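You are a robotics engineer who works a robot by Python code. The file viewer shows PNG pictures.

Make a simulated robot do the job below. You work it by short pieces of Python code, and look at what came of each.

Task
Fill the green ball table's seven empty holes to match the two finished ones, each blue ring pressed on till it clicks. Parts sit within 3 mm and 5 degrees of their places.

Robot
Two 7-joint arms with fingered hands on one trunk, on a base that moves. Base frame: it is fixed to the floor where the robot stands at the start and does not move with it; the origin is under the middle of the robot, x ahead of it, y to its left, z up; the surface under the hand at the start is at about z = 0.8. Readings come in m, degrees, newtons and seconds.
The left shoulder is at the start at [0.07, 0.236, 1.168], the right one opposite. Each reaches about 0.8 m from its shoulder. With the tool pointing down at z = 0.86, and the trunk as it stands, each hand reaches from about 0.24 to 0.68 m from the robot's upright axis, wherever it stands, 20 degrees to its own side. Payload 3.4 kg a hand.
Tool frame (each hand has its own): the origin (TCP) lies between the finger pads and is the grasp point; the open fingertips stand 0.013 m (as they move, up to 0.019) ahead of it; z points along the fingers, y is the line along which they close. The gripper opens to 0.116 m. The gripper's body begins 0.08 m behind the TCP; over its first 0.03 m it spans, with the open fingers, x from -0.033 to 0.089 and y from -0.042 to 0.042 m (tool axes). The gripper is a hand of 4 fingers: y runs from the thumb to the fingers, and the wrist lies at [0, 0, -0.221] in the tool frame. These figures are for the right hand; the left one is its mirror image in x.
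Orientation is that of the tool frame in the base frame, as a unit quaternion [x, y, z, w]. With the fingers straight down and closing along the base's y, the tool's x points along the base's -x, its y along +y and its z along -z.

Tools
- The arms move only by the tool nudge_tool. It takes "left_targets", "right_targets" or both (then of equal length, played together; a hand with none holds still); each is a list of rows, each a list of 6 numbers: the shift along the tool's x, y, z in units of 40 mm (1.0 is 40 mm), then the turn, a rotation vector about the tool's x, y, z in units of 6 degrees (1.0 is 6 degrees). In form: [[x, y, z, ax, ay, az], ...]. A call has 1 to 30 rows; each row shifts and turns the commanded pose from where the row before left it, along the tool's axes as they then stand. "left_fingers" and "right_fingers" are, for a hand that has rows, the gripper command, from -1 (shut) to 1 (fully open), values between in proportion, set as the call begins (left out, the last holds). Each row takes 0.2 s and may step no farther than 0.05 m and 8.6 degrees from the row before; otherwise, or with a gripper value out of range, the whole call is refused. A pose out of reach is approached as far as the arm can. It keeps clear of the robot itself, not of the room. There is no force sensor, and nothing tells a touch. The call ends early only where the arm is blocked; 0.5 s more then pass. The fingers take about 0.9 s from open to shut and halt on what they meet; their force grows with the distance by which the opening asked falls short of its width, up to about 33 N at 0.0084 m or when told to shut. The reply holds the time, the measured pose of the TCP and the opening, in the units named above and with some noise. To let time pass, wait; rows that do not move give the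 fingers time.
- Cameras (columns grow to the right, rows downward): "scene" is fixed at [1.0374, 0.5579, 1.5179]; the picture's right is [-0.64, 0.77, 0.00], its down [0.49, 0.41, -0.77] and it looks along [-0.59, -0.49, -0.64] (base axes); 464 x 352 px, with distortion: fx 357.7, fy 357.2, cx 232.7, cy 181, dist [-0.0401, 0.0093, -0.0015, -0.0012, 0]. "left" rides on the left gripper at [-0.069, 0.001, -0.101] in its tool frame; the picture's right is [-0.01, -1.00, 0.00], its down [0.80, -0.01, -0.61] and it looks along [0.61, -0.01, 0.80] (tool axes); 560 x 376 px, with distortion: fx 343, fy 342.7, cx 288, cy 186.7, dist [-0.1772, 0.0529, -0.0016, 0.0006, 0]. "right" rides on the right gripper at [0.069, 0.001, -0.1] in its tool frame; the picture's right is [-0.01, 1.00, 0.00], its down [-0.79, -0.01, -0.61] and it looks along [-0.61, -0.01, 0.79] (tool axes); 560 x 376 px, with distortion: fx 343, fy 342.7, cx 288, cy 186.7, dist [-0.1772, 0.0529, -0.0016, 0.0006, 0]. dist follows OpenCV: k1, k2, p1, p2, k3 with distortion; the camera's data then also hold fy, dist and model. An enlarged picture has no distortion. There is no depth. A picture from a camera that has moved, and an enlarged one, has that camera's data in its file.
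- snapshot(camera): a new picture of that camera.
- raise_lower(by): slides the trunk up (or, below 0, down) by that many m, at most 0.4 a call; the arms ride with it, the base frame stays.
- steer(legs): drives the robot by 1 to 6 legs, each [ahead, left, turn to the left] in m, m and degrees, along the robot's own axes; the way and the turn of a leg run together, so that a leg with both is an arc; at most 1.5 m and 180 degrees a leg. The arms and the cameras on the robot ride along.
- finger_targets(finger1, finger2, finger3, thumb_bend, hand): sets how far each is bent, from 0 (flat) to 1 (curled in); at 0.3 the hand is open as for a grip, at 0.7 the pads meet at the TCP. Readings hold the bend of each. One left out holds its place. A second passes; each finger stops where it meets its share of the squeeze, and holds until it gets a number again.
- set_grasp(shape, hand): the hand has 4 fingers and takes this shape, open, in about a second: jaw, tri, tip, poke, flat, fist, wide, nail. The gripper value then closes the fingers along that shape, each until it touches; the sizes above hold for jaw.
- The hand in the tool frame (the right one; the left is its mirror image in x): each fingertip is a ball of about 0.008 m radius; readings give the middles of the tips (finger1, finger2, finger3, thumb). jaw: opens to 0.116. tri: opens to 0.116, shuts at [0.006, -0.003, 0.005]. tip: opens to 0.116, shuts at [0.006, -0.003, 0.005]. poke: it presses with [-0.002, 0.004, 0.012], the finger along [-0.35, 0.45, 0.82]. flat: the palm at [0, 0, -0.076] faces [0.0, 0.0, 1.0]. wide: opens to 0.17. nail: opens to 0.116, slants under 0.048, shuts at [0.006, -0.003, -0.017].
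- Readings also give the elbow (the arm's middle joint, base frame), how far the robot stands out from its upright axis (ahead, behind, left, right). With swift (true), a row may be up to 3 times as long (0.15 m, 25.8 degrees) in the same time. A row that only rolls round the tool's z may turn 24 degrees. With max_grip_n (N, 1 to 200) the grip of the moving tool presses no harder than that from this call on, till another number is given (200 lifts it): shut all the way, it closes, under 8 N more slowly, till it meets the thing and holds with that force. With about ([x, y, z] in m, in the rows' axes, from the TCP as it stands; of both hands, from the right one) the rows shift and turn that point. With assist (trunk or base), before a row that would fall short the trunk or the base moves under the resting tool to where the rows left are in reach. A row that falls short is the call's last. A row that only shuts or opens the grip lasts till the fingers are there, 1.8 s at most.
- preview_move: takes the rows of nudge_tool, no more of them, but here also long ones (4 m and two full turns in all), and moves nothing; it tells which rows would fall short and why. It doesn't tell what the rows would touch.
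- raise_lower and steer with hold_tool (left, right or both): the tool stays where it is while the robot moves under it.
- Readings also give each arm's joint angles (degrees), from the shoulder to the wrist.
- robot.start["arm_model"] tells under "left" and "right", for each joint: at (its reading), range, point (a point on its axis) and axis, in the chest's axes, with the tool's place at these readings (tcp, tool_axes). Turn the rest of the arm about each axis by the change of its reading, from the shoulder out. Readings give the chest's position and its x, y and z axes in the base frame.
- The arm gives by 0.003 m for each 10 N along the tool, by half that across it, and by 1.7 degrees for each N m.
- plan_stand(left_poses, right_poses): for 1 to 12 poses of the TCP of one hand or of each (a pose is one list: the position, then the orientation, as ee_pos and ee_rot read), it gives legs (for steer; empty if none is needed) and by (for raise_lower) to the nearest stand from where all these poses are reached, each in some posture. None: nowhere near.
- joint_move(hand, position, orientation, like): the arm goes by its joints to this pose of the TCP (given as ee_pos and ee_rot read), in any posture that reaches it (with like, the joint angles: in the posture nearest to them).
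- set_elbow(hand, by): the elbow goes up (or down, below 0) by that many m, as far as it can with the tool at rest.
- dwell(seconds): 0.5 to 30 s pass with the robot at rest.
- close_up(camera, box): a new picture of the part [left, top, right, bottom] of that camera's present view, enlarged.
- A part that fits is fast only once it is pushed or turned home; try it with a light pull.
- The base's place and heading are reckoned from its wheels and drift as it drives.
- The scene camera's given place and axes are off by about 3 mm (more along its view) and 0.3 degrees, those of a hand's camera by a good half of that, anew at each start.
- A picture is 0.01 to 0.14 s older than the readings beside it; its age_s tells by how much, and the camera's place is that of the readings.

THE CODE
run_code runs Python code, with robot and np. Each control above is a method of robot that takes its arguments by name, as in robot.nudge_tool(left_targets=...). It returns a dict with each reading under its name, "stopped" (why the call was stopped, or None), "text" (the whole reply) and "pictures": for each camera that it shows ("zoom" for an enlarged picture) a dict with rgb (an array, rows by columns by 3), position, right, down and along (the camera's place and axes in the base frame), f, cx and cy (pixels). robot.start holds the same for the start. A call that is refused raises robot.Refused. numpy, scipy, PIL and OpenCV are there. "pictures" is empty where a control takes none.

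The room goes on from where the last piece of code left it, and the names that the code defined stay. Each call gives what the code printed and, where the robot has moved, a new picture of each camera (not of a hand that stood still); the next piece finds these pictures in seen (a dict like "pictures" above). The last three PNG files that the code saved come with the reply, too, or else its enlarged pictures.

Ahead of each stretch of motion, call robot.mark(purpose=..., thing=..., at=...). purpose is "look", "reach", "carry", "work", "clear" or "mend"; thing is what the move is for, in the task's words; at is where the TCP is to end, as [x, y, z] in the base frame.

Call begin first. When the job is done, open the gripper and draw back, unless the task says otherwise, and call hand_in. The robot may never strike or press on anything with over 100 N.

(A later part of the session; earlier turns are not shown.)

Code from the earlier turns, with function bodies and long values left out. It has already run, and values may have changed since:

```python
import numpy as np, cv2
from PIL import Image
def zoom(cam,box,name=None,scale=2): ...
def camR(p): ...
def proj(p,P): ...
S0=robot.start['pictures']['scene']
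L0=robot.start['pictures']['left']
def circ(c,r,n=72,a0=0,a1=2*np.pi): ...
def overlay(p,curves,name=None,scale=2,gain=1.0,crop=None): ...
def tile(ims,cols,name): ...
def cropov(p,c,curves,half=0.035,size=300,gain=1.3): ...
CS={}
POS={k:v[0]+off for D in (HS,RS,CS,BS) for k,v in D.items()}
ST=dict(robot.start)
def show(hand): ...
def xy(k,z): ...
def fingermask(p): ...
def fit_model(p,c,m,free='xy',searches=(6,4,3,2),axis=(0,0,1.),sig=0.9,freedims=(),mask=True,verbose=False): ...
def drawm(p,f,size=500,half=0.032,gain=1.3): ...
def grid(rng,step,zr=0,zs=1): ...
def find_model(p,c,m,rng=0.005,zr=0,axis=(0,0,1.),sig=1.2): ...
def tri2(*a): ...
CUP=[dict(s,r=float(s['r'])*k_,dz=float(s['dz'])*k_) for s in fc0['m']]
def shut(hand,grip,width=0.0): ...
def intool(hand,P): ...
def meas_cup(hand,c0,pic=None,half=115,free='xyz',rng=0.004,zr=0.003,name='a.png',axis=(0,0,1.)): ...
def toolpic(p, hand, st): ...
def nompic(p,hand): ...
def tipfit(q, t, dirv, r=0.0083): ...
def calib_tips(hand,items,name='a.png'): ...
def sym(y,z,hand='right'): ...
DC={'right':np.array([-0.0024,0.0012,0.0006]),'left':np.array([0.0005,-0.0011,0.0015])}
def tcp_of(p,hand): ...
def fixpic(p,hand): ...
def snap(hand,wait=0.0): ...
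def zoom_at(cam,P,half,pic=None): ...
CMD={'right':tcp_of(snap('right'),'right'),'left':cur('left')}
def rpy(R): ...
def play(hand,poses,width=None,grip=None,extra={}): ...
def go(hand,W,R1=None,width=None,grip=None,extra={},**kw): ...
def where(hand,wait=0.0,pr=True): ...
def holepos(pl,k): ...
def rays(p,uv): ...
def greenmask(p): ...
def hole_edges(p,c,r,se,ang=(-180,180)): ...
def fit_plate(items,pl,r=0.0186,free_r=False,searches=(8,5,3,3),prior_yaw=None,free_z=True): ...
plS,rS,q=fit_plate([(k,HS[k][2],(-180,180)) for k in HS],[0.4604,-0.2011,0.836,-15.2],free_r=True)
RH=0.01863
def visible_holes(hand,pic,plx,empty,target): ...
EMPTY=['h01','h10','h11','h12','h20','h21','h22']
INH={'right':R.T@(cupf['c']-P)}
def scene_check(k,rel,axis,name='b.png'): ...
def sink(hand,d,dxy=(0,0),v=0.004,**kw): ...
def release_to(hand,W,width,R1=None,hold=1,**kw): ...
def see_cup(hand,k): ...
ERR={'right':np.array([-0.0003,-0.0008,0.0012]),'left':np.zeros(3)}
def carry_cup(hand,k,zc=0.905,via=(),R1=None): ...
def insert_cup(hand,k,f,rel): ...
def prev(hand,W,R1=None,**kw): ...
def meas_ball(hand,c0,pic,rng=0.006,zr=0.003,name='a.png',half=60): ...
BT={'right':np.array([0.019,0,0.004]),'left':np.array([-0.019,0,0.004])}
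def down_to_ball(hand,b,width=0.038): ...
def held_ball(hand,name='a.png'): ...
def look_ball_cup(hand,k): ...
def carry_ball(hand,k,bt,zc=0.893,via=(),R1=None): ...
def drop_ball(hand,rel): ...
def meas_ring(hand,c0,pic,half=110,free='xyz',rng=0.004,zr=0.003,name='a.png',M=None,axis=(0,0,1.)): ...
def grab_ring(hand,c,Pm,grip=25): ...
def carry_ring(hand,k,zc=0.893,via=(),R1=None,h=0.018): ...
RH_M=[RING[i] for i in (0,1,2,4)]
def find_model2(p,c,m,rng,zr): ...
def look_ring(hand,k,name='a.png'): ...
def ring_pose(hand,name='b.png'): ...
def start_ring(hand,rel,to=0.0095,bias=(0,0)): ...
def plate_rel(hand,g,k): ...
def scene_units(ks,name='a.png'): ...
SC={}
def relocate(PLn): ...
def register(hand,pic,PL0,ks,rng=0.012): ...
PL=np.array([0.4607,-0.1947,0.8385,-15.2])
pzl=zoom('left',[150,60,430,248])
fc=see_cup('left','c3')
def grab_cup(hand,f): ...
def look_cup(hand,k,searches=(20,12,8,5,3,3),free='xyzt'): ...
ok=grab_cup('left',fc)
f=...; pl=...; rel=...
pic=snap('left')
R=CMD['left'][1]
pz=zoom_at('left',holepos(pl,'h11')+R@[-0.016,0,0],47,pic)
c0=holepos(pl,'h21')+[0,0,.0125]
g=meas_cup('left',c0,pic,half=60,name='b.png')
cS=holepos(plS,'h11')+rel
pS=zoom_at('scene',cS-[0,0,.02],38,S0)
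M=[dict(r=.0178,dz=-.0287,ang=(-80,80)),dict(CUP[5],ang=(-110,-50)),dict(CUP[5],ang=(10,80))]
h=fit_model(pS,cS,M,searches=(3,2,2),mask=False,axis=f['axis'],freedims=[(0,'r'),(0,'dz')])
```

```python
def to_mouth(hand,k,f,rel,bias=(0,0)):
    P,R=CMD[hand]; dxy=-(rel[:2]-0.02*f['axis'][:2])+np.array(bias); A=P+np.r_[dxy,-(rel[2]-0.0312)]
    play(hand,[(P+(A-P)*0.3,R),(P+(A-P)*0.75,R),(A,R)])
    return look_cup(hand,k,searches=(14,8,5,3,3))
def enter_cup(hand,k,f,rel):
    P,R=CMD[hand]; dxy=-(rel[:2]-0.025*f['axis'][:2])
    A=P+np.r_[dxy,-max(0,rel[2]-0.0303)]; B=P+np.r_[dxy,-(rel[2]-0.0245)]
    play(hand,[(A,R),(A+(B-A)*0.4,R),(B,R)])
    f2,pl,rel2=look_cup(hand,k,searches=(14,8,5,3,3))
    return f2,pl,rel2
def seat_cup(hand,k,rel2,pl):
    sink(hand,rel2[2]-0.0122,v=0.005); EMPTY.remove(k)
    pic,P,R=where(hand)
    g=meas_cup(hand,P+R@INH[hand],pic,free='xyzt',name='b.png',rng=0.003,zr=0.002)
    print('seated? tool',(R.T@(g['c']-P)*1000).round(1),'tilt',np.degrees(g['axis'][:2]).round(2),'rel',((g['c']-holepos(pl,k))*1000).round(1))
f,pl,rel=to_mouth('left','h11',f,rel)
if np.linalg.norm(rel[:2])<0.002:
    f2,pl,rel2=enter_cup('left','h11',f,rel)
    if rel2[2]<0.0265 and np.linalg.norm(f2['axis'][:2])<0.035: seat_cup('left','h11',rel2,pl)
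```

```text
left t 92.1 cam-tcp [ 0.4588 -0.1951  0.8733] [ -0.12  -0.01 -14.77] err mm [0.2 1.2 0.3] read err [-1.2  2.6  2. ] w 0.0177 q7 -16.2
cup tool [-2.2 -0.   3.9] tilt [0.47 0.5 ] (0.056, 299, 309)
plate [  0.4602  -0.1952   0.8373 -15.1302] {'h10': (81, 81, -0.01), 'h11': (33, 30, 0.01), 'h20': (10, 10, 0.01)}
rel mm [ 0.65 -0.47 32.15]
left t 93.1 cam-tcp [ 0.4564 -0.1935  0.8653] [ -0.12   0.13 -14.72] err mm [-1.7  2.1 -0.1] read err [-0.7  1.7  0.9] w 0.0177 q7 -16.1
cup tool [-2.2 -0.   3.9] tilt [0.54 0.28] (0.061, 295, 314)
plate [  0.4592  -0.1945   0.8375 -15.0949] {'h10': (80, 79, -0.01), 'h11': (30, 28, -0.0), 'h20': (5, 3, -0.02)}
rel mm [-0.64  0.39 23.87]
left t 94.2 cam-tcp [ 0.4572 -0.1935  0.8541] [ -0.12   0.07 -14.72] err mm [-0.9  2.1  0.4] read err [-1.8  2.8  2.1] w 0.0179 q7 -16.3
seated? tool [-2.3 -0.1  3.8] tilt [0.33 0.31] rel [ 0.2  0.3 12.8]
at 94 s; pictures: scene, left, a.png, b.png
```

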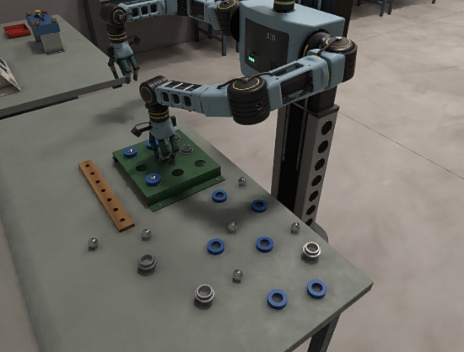

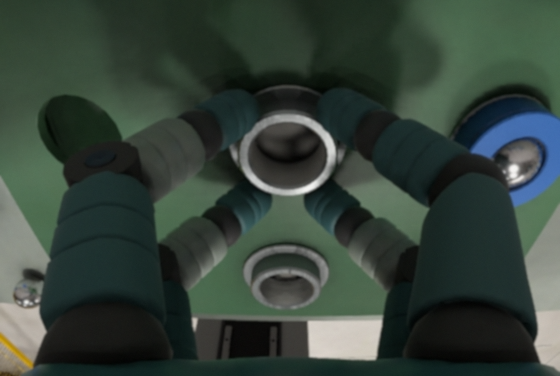

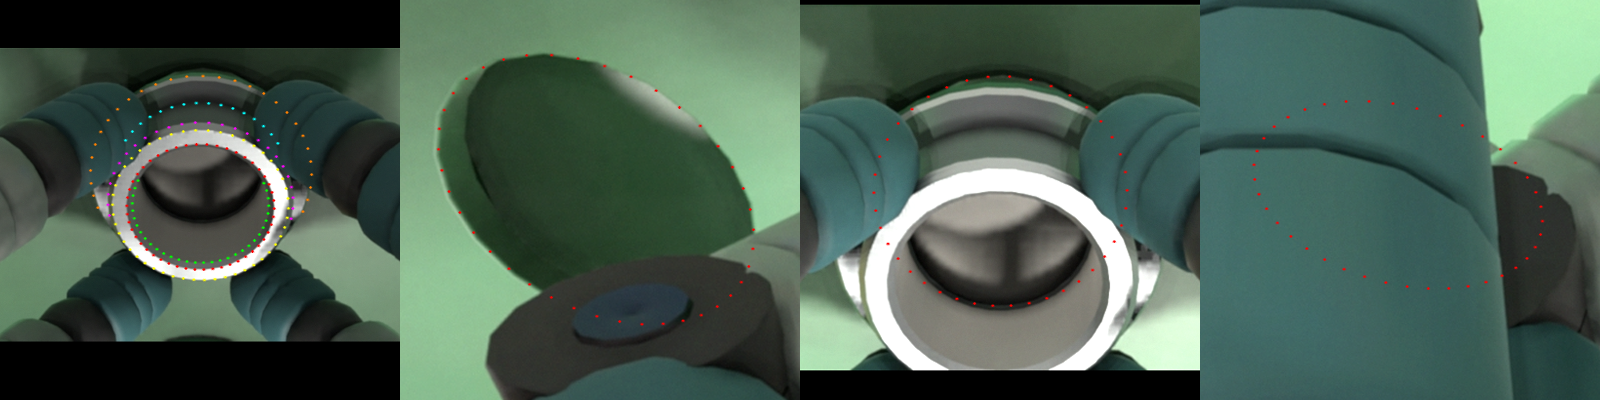

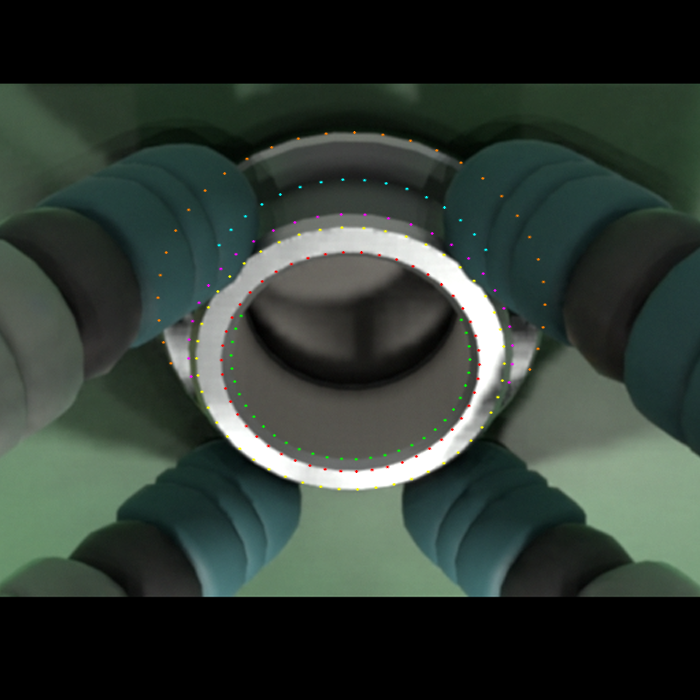

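```python
PL=np.array([0.4599,-0.1945,0.8376,-15.15]); relocate(PL); ERR['left']=np.array([-0.001,0.0023,0.0002])
def reach_cup(hand,k,zc=0.89,via=(),R1=None):
    robot.mark(purpose='reach',thing='grey cup',at=xy(k,.833).tolist())
    P=CMD[hand][0]; T=xy(k,.862)-ERR[hand]
    release_to(hand,[np.r_[P[:2],zc]]+list(via)+[np.r_[T[:2],zc],T],0.04,R1,rad=0.03,vmax=0.045,acc=0.01)
    return see_cup(hand,k)
fc=reach_cup('left','c6'); show('left')
```

```text
left t 99.9 cam-tcp [0.4694 0.3512 0.8624] [ -0.15   0.11 -14.71] err mm [-1.5  2.8  0.6] read err [-2.9  3.4  1.3] w 0.04 q7 -75.9
c6 [0.4707 0.3498 0.8286] (0.05, 348, 373) vs guess [ 0.8 -0.9 -1.4]
left t 99.9 P [0.468  0.3518 0.8631] rpy [ -0.01   0.11 -14.7 ] w 0.04 q [85.4, 102.7, -102.0, 116.1, -96.5, 74.8, -75.9] chest [0.0342, -0.0143, 1.1711]
   tips [[-0.0193, 0.0277, 0.0048], [0.0193, 0.0286, 0.0052], [0.0189, -0.0294, 0.0046], [-0.0188, -0.0282, 0.0054]] bend [0.56, 0.56, 0.56, 0.56]
at 100 s; pictures: scene, left, a.png
```

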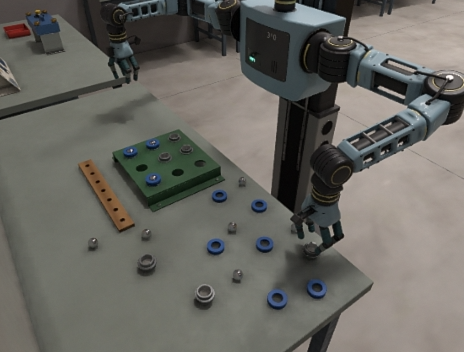

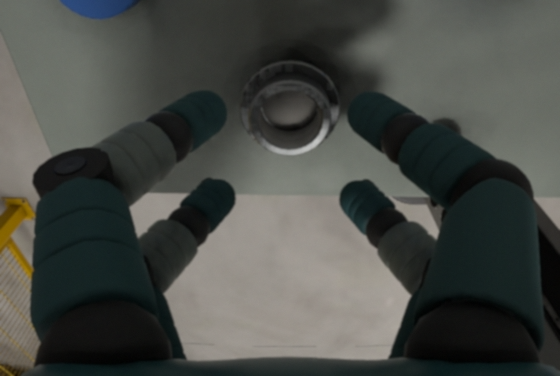

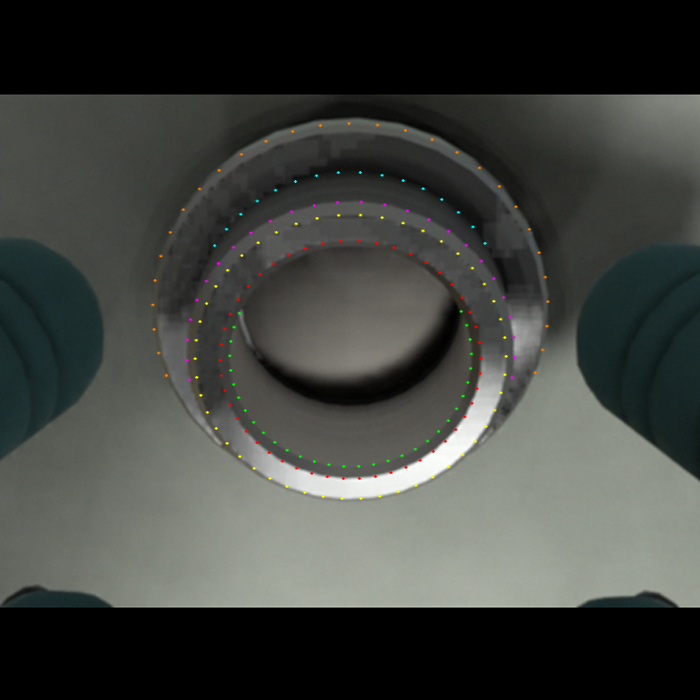

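```python
CUPPED=['h22','h21','h11']; DONE=['fA','fB','h12']
def ref_pose(hand,pic,skip):
    out=[]
    for k in CUPPED+DONE:
        if k==skip: continue
        top=.0127 if k in CUPPED else .0168
        c0=holepos(PL,k)+[0,0,top]; cc=(c0-pic['position'])@camR(pic).T
        if cc[2]<0.05 or cc[2]>0.26 or abs(cc[0]/cc[2])>0.8: continue
        u,v=proj(pic,c0)[0]
        if not(40<u<520 and 30<v<300): continue
        half=int(np.clip(0.04/cc[2]*343*1.15,47,110))
        try:
            g=meas_cup(hand,c0,pic,half=half,name=None) if k in CUPPED else meas_ring(hand,c0,pic,half=half,name=None,M=RH_M)
        except Exception as e: continue
        good=g['q'][0]<0.08 and g['q'][1]>(200 if k in CUPPED else 70)
        print('  ref',k,((g['c']-c0)*1000).round(1),g['q'],good)
        if good: out.append(g['c']-c0)
    return np.array(out)
def look_cup(hand,k,searches=(20,12,8,5,3,3),free='xyzt'):
    pic,P,R=where(hand)
    f=meas_cup(hand,P+R@INH[hand],pic,free=free,name=None,rng=0.003,zr=0.002); INH[hand]=R.T@(f['c']-P)
    items=visible_holes(hand,pic,PL,EMPTY,k); pl0=PL.copy()
    if len(items)==1:
        d=ref_pose(hand,pic,k)
        if len(d): pl0[:3]+=d.mean(0); print('  by neighbours rel',((f['c']-holepos(pl0,k))*1000).round(2)); searches=(8,5,3,3)
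    pl,_,q=fit_plate(items,pl0,RH,searches=searches,prior_yaw=PL[3],free_z=len(items)>1)
    rel=f['c']-holepos(pl,k)
    print('cup tool',(INH[hand]*1000).round(1),'tilt',np.degrees(f['axis'][:2]).round(2),f['q']);print('plate',pl,q);print('rel mm',(rel*1000).round(2))
    tile([drawm(f['p'],f,600,0.04)]+[cropov(p,holepos(pl,kk),[circ(holepos(pl,kk),RH,40)],0.026,600,2.2) for kk,p,a in items],3,'a.png')
    return f,pl,rel
fc['c']=fc['c']+[0.0008,0,-0.0004]
ok=grab_cup('left',fc)
if ok: f,pl,rel=carry_cup('left','h20',zc=0.897); scene_check('h20',rel,f['axis'],'c.png')
```

```text
left t 102.7 cam-tcp [0.471  0.3481 0.8321] [ -0.2    0.15 -14.76] err mm [-2.   1.1  1.5] read err [-1.5  2.4  2.7] w 0.0123 q7 -74.6
held: tool [1.6 2.3 3.3] tilt [-0.01 -0.3 ] (0.062, 294, 311) [[-0.0187, 0.017, 0.0051], [0.0194, 0.0189, 0.0046], [0.0189, -0.0153, 0.0048], [-0.0193, -0.0117, 0.004]]
left t 107.7 cam-tcp [ 0.4058 -0.0946  0.8763] [ -0.2    0.1  -14.75] err mm [-1.1  1.9 -0.3] read err [-1.   1.5  0.8] w 0.0128 q7 -3.6
  ref h21 [0.7 0.4 0.5] (0.062, 276, 319) True
  by neighbours rel [-1.04 -0.74 34.61]
cup tool [1.8 2.3 3.6] tilt [0.17 0.16] (0.06, 271, 291)
plate [  0.4606  -0.1938   0.8381 -15.15  ] {'h20': (25, 25, -0.0)}
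rel mm [-1.05 -1.08 34.61]
at 108 s; pictures: scene, left, b.png, a.png, c.png
```

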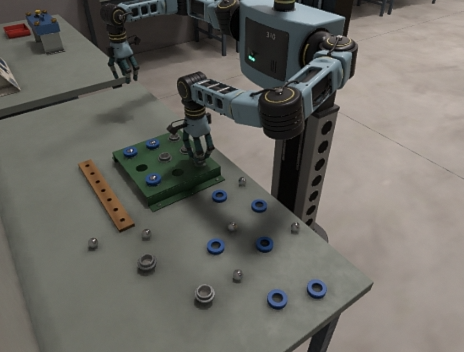

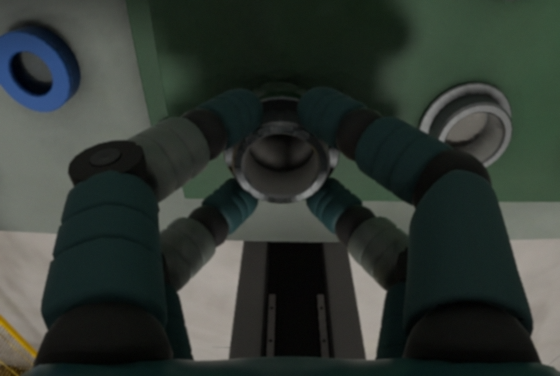

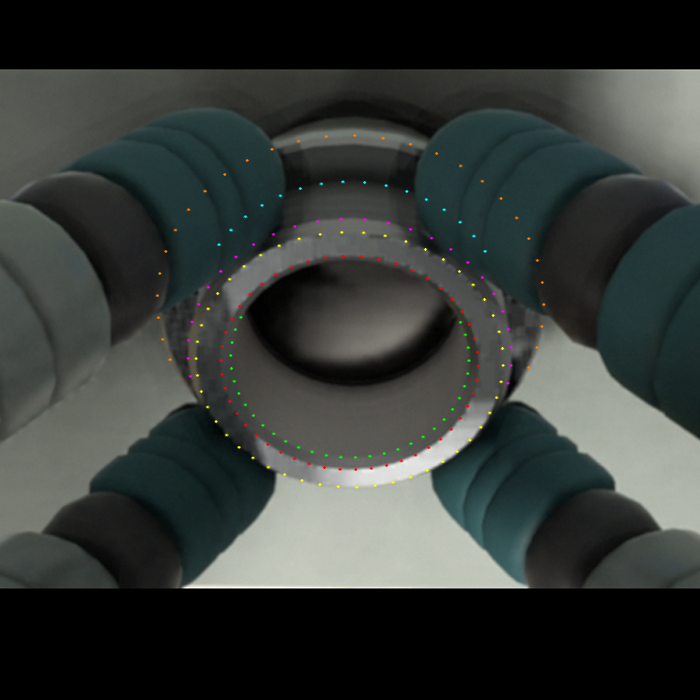

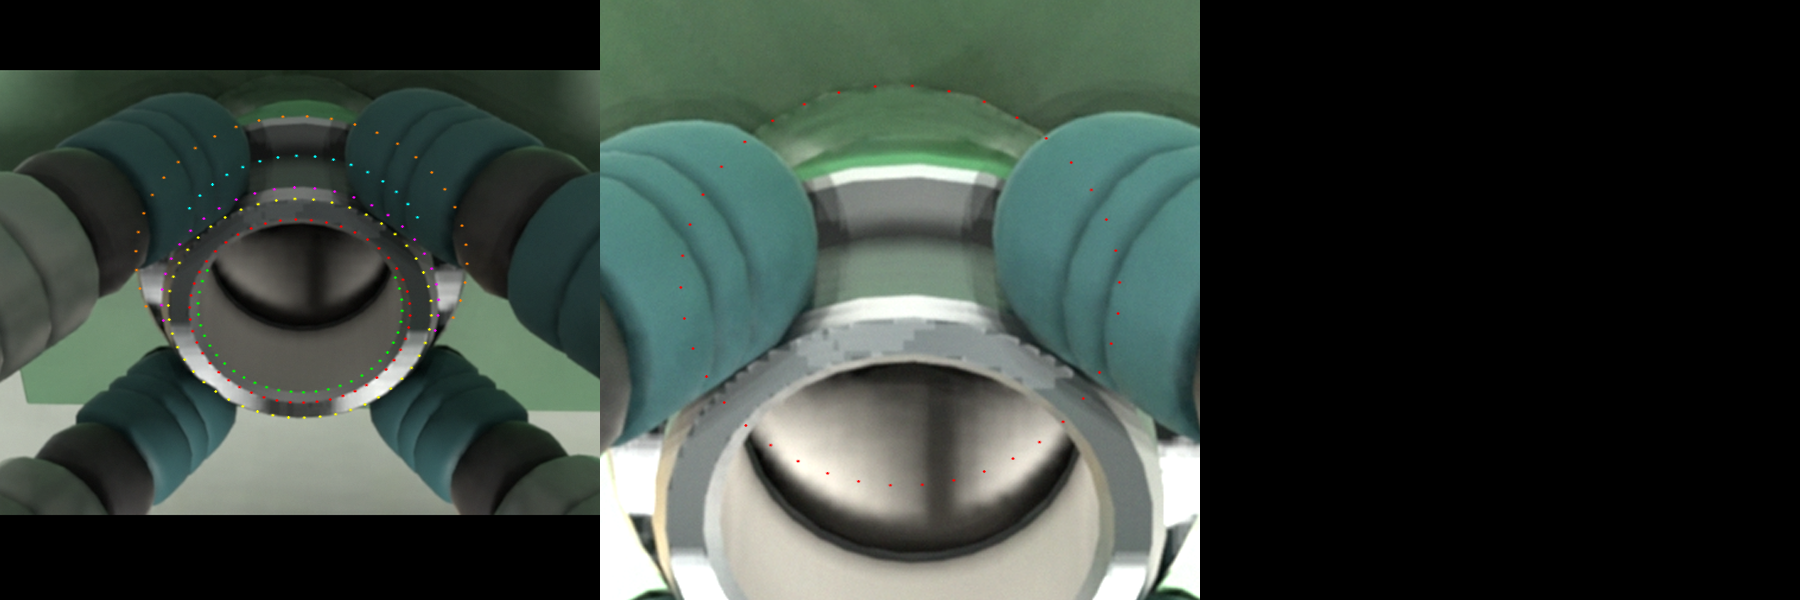

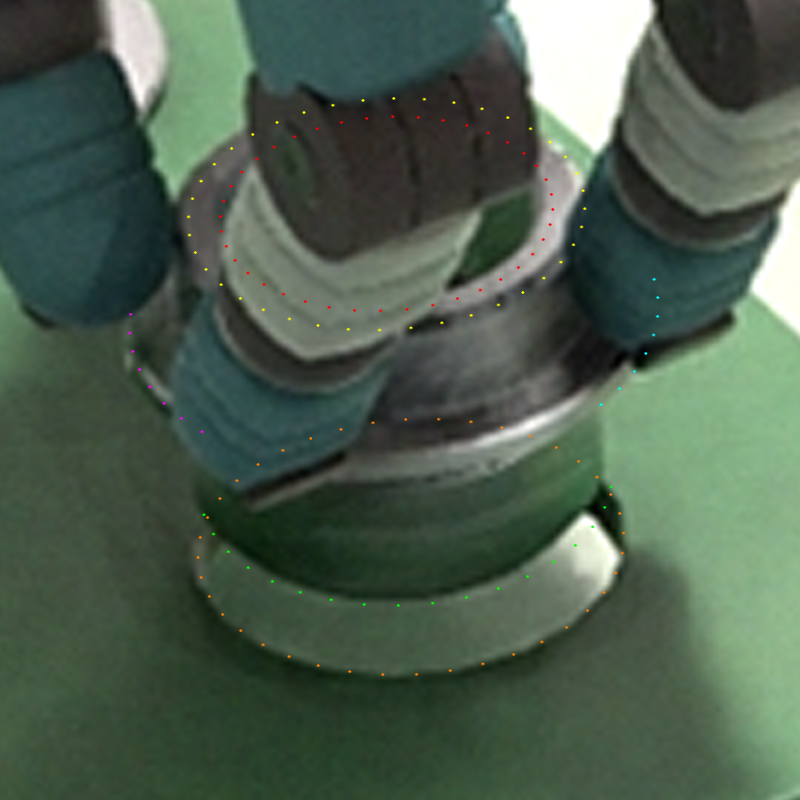

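```python
f,pl,rel=to_mouth('left','h20',f,rel,bias=(0.0003,0.0003)); scene_check('h20',rel,f['axis'],'c.png')
if np.linalg.norm(rel[:2])<0.002:
    f2,pl,rel2=enter_cup('left','h20',f,rel-[0.0003,0.0002,0])
    if rel2[2]<0.0265 and np.linalg.norm(f2['axis'][:2])<0.035: seat_cup('left','h20',rel2,pl); CUPPED.append('h20')
```

```text
left t 108.5 cam-tcp [ 0.4075 -0.0924  0.8734] [ -0.13   0.19 -14.7 ] err mm [-0.8  2.7  0.2] read err [-0.8  2.2  2. ] w 0.0128 q7 -3.9
  ref h21 [1.2 0.4 0.3] (0.056, 268, 305) True
  by neighbours rel [ 0.15  1.44 31.87]
cup tool [1.9 2.3 3.7] tilt [ 0.39 -0.05] (0.062, 276, 303)
plate [  0.461   -0.1937   0.8379 -15.15  ] {'h20': (22, 22, -0.01)}
rel mm [ 0.25  1.02 31.87]
left t 109.6 cam-tcp [ 0.4071 -0.094   0.8658] [ -0.17   0.14 -14.66] err mm [-1.4  1.9 -0.1] read err [-2.3  2.5 -0.2] w 0.0128 q7 -4.0
  ref h21 [ 0.9 -0.3  0.5] (0.056, 256, 275) True
  by neighbours rel [ 0.07  0.47 24.07]
cup tool [1.8 2.3 3.6] tilt [ 0.19 -0.05] (0.061, 294, 309)
plate [  0.4607  -0.1942   0.8381 -15.15  ] {'h20': (17, 17, -0.0)}
rel mm [ 0.14 -0.1  24.07]
left t 110.6 cam-tcp [ 0.4073 -0.0946  0.8578] [ -0.14  -0.31 -14.84] err mm [-1.2  1.3  3.8] read err [-1.3  2.3  5.5] w 0.0128 q7 -4.0
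seated? tool [1.9 2.3 3.6] tilt [-0.48  0.35] rel [ 0.4 -0.6 16.2]
at 111 s; pictures: scene, left, c.png, a.png, b.png
```

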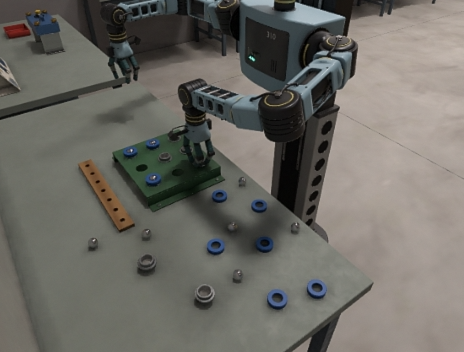

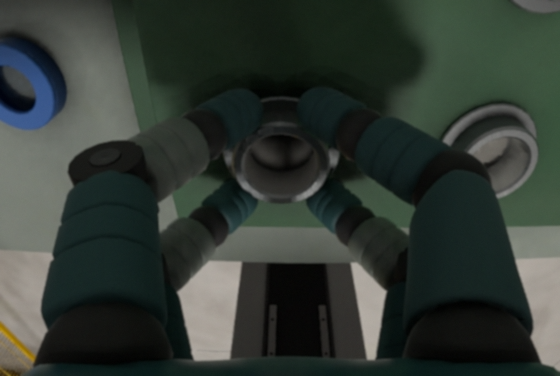

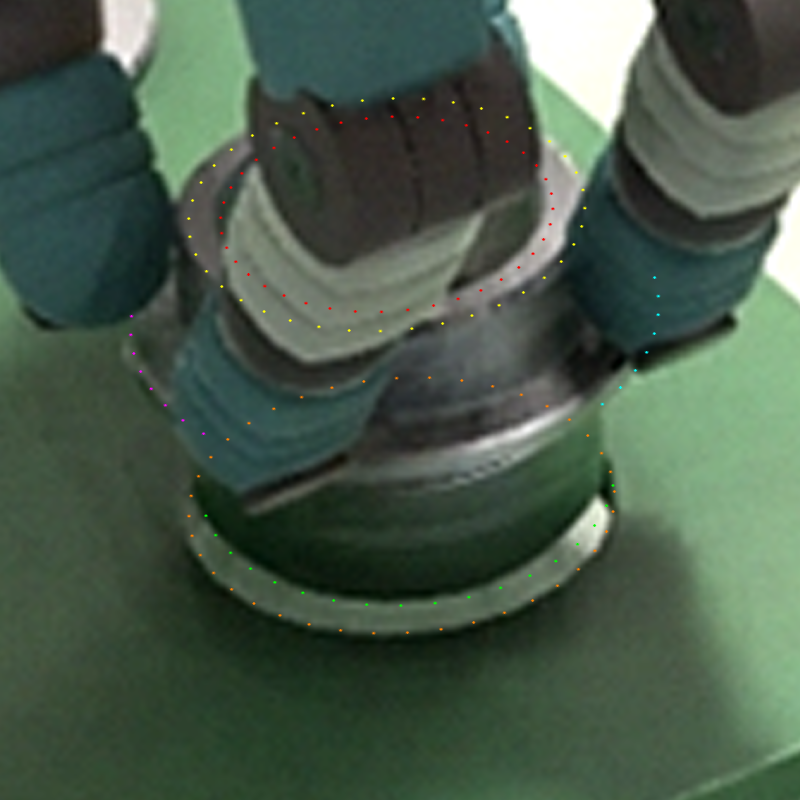

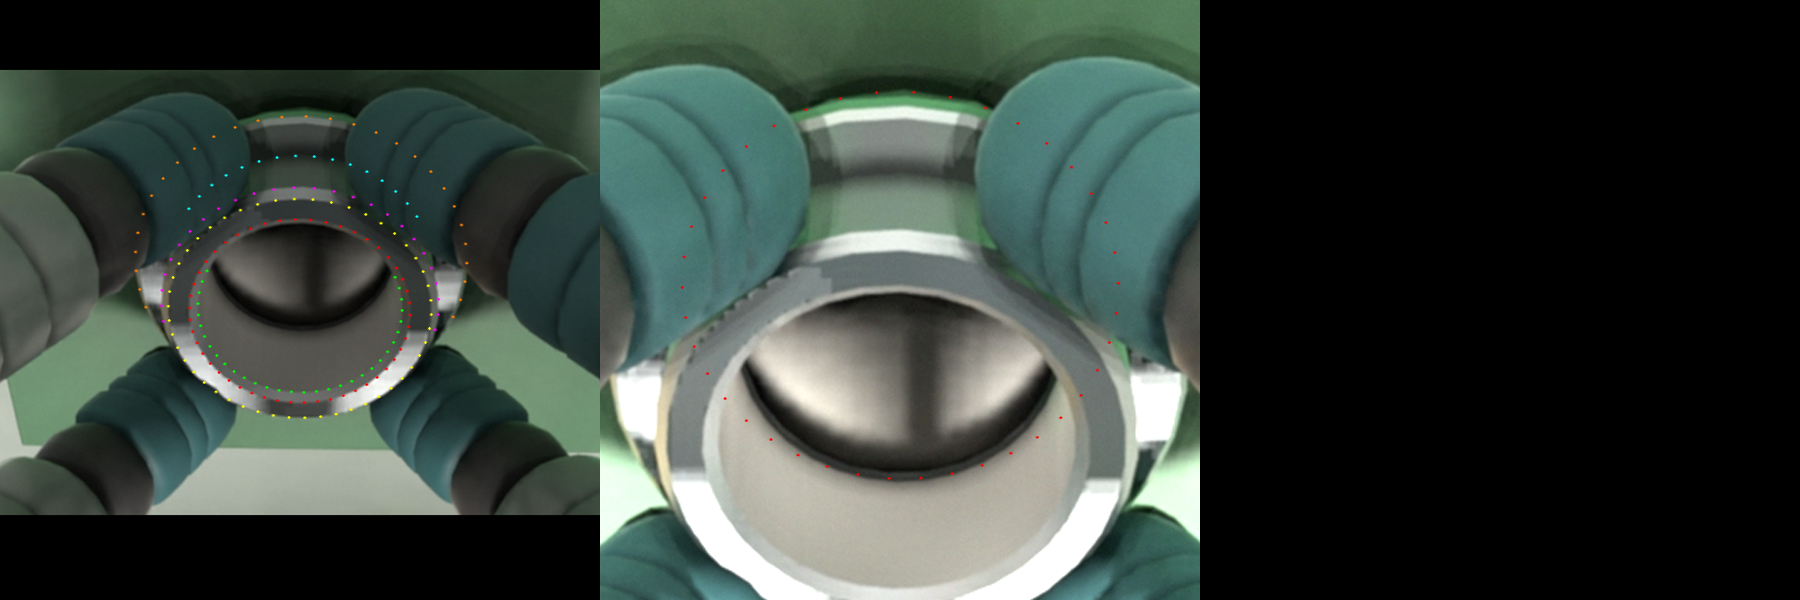

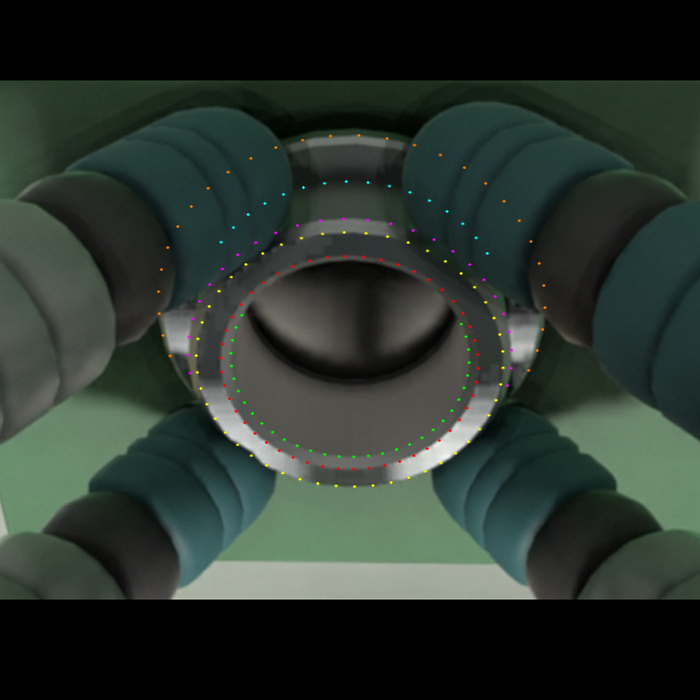

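```python
pic,P,R=where('left')
g=meas_cup('left',P+R@INH['left'],pic,free='xyzt',name=None,rng=0.003,zr=0.002)
d=ref_pose('left',pic,'h20'); pl=PL.copy(); pl[:3]+=d.mean(0); rel=g['c']-holepos(pl,'h20'); print(rel*1000,np.degrees(g['axis'][:2]))
scene_check('h20',rel,g['axis'],'a.png')
p=zoom_at('scene',SC['c4']-[0,0,.012],38,S0); Image.fromarray(cropov(p,SC['c4']-[0,0,.014],[],.028,700,2.0)).save('b.png')
p=CS['c2'][2]; Image.fromarray(cropov(p,CS['c2'][0]-[0,0,.014],[],.028,700,2.0)).save('c.png')
```

```text
left t 110.6 cam-tcp [ 0.4073 -0.0946  0.8578] [ -0.14  -0.31 -14.84] err mm [-1.2  1.3  3.8] read err [-1.3  2.3  5.5] w 0.0128 q7 -4.0
  ref h21 [ 0.5 -1.1  0.6] (0.047, 248, 266) True
[ 0.6528  0.862  16.0725] [-0.458   0.3237]
at 111 s; pictures: a.png, b.png, c.png
```

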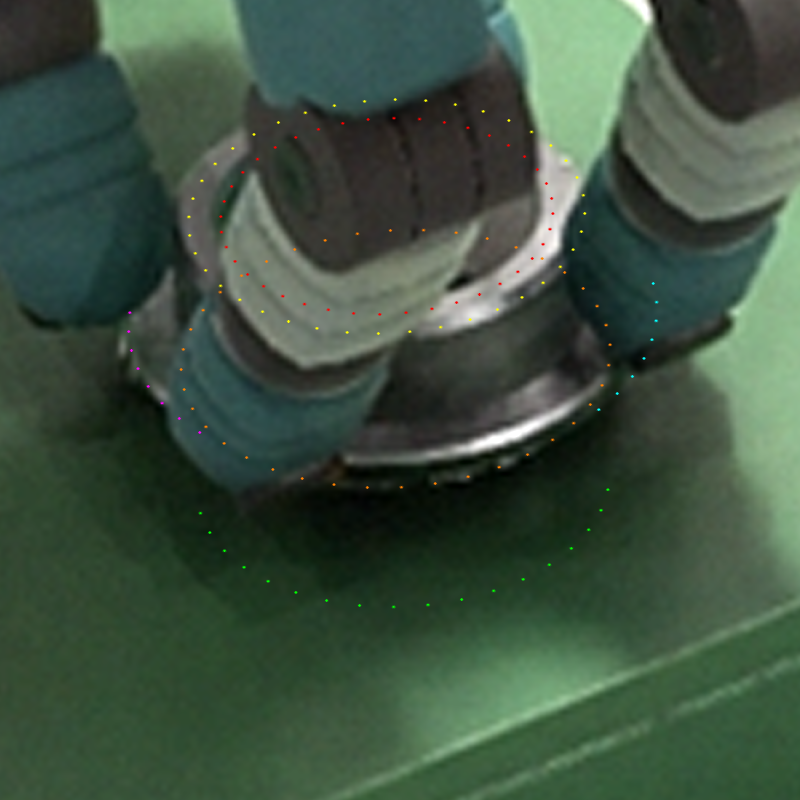

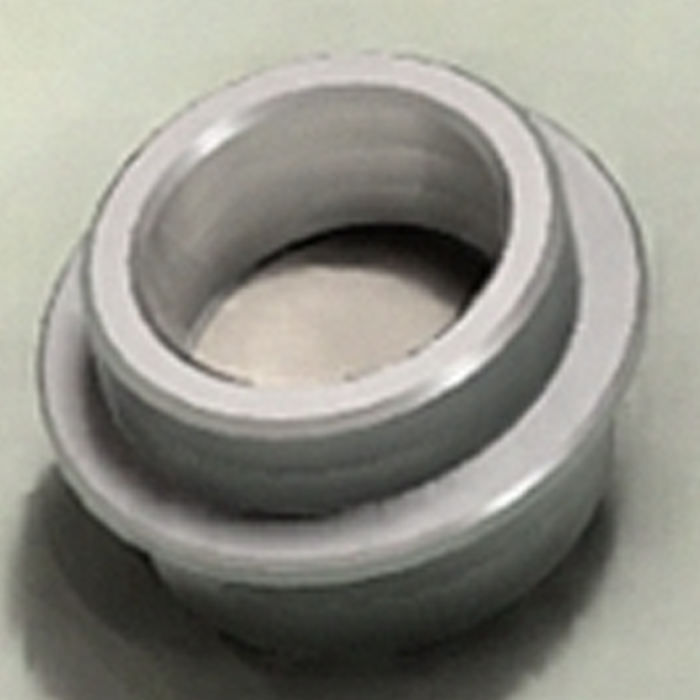

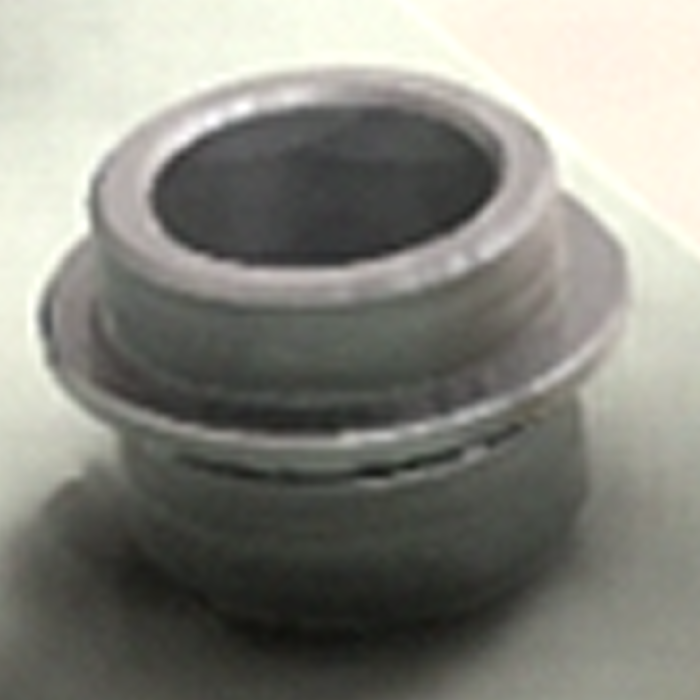

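```python
robot.mark(purpose='mend',thing='grey cup',at=(CMD['left'][0]+[-.001,0,0]).tolist())
P,R=CMD['left']; dx=np.array([-0.0009,-0.0002,0])
play('left',[(P+[0,0,0.004]+dx*0.5,R),(P+[0,0,0.004]+dx,R),(P+[0,0,0.002]+dx,R),(P+dx,R)])
pic,P,R=where('left')
g=meas_cup('left',P+R@INH['left'],pic,free='xyzt',name=None,rng=0.003,zr=0.002)
d=ref_pose('left',pic,'h20'); pl=PL.copy(); pl[:3]+=d.mean(0); rel=g['c']-holepos(pl,'h20'); print(rel*1000,np.degrees(g['axis'][:2]))
scene_check('h20',rel,g['axis'],'a.png')
```

```text
left t 111.8 cam-tcp [ 0.4058 -0.0952  0.8553] [ -0.07   0.09 -14.67] err mm [-1.8  0.8  1.3] read err [-1.7  2.3 -0. ] w 0.0126 q7 -3.9
  ref h21 [ 0.8 -1.6  1.1] (0.051, 245, 263) True
[-1.1907  0.6124 13.0364] [0.0055 0.1479]
at 112 s; pictures: scene, left, a.png
```

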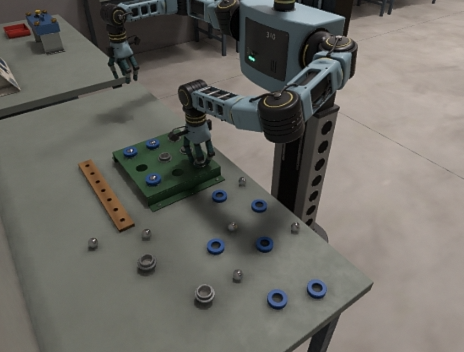

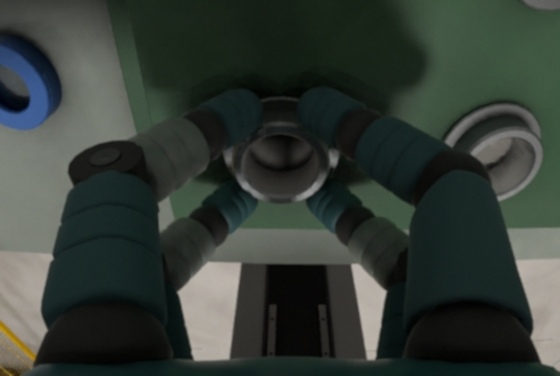

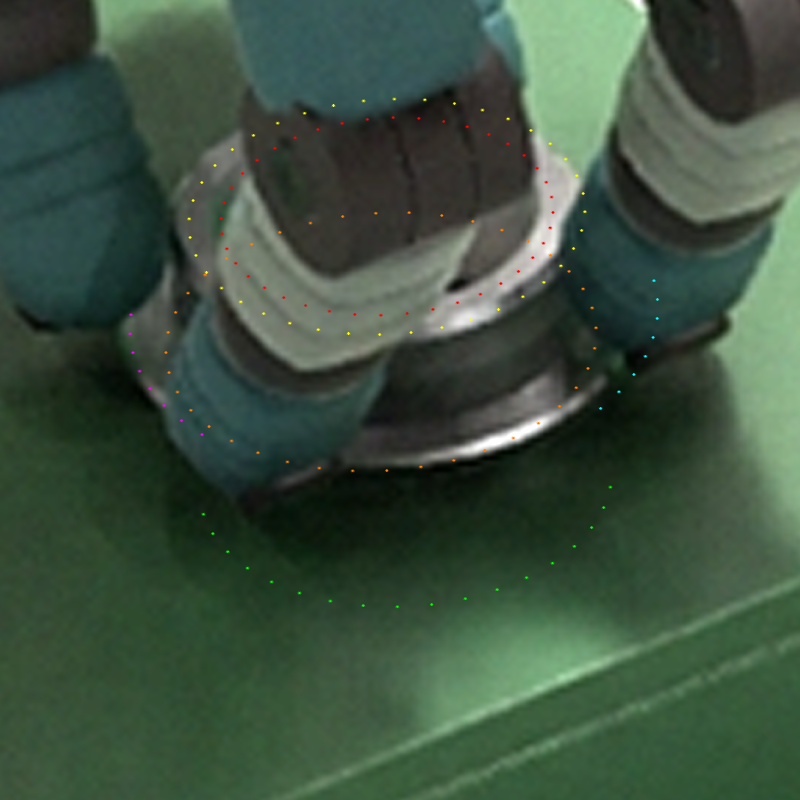

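```python
def reach_ball(hand,k,zc=0.885,via=(),R1=None,hold=1,zh=0.848):
    R=CMD[hand][1] if R1 is None else R1
    T=xy(k,0.0)-R@BT[hand]-ERR[hand]; T[2]=zh; P=CMD[hand][0]
    robot.mark(purpose='reach',thing='steel ball',at=[T[0],T[1],0.817])
    W=[np.r_[P[:2],zc]]+list(via)+[np.r_[T[:2],zc],T]
    t=prev(hand,W+[np.r_[T[:2],0.816]],R1,rad=0.003)
    if 'every row' not in t: print(t); raise RuntimeError('reach')
    release_to(hand,W,0.04,R1,hold=hold,rad=0.03,vmax=0.045,acc=0.01)
    pic,P,R=where(hand)
    b=meas_ball(hand,POS[k],pic); b['P']=P; print(k,b['cz'],b['c'],round(b['s'],2),'vs guess',((b['c']-POS[k])*1000).round(1)); return b
ERR['left']=np.array([-0.0013,0.002,0.0004])
b=reach_ball('left','b3'); show('left')
zs=zoom('scene',[150,130,220,183],'c.png')
```

```text
left t 114.9 cam-tcp [0.344  0.0522 0.8485] [ -0.08   0.15 -14.78] err mm [-3.1  2.2  0.5] read err [-2.4  1.2  1.3] w 0.0414 q7 -1.0
b3 [0.3627 0.0467 0.8125] [0.3627 0.0467 0.8125] 0.85 vs guess [-1.5 -0.4  0. ]
left t 114.9 P [0.3447 0.0512 0.8493] rpy [  0.2    0.26 -14.82] w 0.0414 q [81.1, 53.8, -105.1, 140.3, -110.7, 80.2, -1.0] chest [0.0362, -0.0165, 1.1689]
   tips [[-0.0193, 0.0272, 0.0035], [0.0188, 0.0284, 0.0038], [0.0195, -0.0281, 0.004], [-0.0186, -0.0284, 0.0049]] bend [0.56, 0.56, 0.56, 0.56]
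at 115 s; pictures: scene, left, a.png, c.png
```

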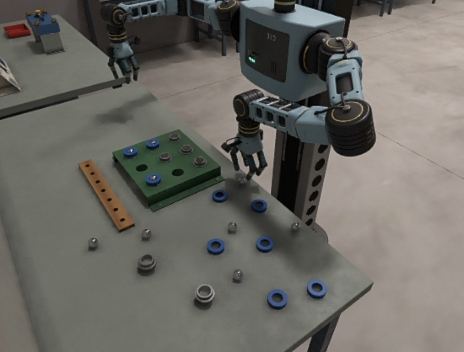

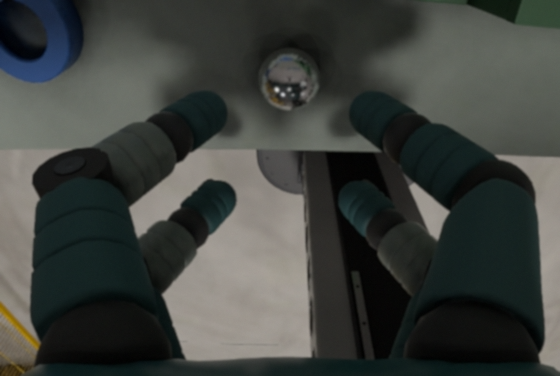

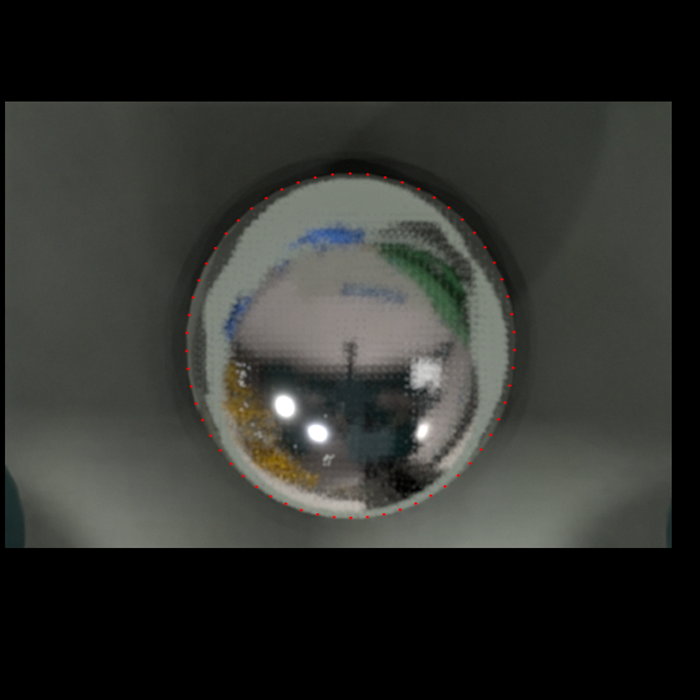

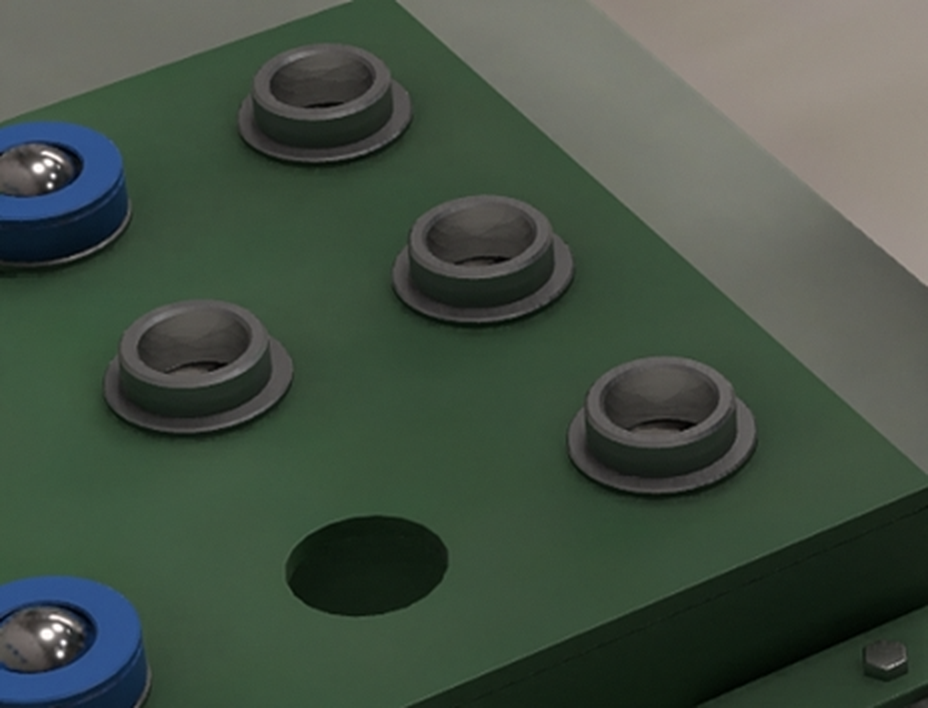

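```python
BT['left']=np.array([-0.019,0,0.0035])
b2=down_to_ball('left',b,0.04)
```

```text
left t 116.4 cam-tcp [0.3459 0.0512 0.8165] [ -0.18   0.12 -14.65] err mm [-1.5  1.7  1. ] read err [-2.1  2.7  1.8] w 0.0414 q7 -1.1
ball tool [-18.1  -0.7   4. ] 0.87 world [0.3632 0.0459 0.8125] [[-0.0193, 0.0272, 0.0035], [0.0188, 0.0284, 0.0038], [0.0195, -0.0281, 0.004], [-0.0186, -0.0284, 0.0049]]
at 116 s; pictures: scene, left, a.png
```

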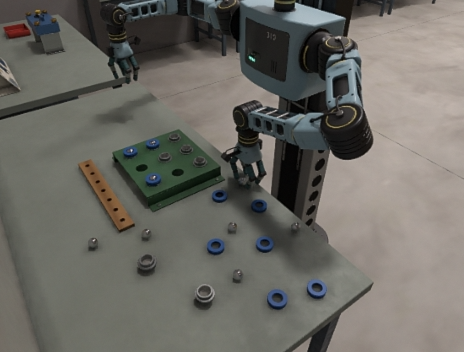

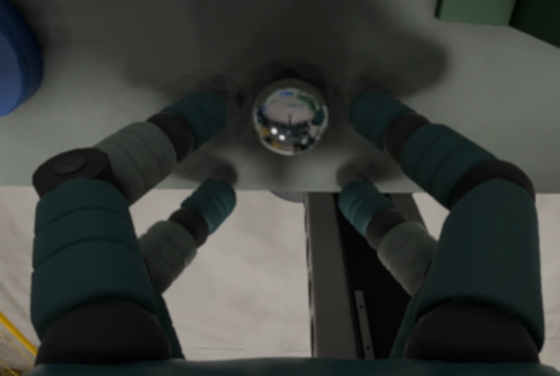

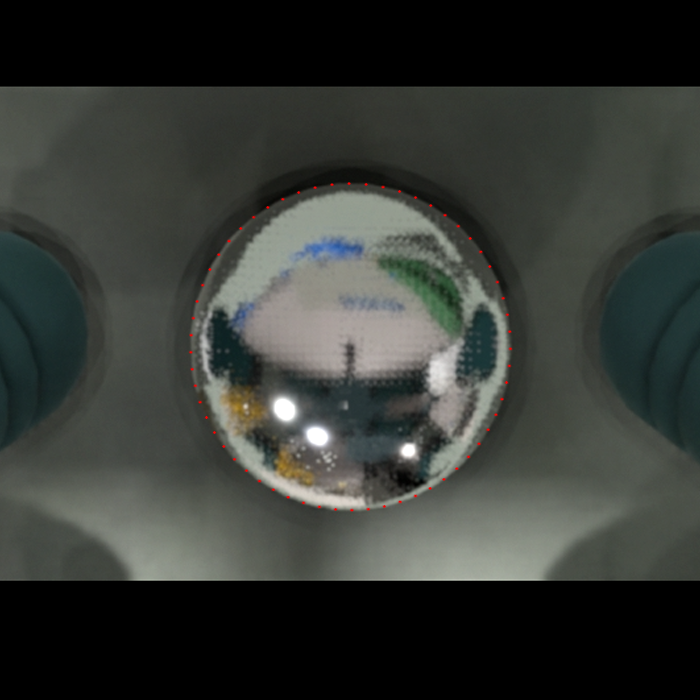

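```python
def pinch_ball(hand,b2):
    e=b2['t']-BT[hand]; P,R=CMD[hand]
    if abs(e[0])>0.0007 or abs(e[2])>0.001:
        T=P+R@np.array([e[0],e[1]*0.7,e[2]*0.7]); play(hand,[(T,R)]*4,width=0.0,grip=7)
    else: shut(hand,7)
    b3=held_ball(hand,'b.png'); t=np.array(ST[hand+'_fingertips'])
    gap=t[0,1]-t[3,1]
    return b3,(np.linalg.norm(b3['t']-BT[hand])<0.003 and 0.033<gap<0.043)
def carry_ball(hand,k,bt,zc=0.888,via=(),R1=None):
    R=CMD[hand][1] if R1 is None else R1; P=CMD[hand][0]
    T=holepos(PL,k)+[0,0,0.0128+0.022]-R@bt-ERR[hand]
    robot.mark(purpose='carry',thing='steel ball',at=(T-[0,0,.0135]).tolist())
    W=([np.r_[P[:2],zc]] if not len(via) else list(via))+[np.r_[T[:2],zc],T]
    t=prev(hand,W,R1,rad=0.02)
    if 'every row' not in t: print(t); raise RuntimeError('reach')
    go(hand,W,R1,rad=0.03,vmax=0.035,acc=0.007)
    return look_ball_cup(hand,k)
b3,ok=pinch_ball('left',b2); print(ok)
if ok:
    P=CMD['left'][0]
    bb,fcup,rel=carry_ball('left','h22',b3['t'],via=[np.r_[P[:2],.865],[0.345,0.01,0.888]])
```

```text
left t 117.8 cam-tcp [0.3445 0.0519 0.8151] [ -0.04   0.08 -14.73] err mm [-1.9  2.7 -0.1] read err [-1.4  4.3  1.5] w 0.0206 q7 -1.0
ball tool [-18.9   0.7   3. ] 0.77 [[-0.0202, 0.0222, 0.0041], [0.0197, 0.0138, 0.0053], [0.0193, -0.0148, 0.0057], [-0.0195, -0.0198, 0.0053]]
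True
left t 122.4 cam-tcp [ 0.3418 -0.2506  0.8748] [ -0.11   0.15 -14.74] err mm [-1.5  2.9 -0.2] read err [-2.6  2.4  0.1] w 0.0142 q7 0.3
ball tool [-18.7   1.    3. ] 0.67 [[-0.019, 0.0187, 0.0038], [0.0187, 0.0048, 0.0056], [0.0194, -0.0062, 0.005], [-0.0192, -0.0174, 0.0042]]
cup [ 0.3593 -0.2544  0.8509] (0.063, 262, 296) vs plate [-1.2  1.2  0.5] ball-cup mm [ 0.9  0.  20.8]
at 122 s; pictures: scene, left, b.png, a.png
```

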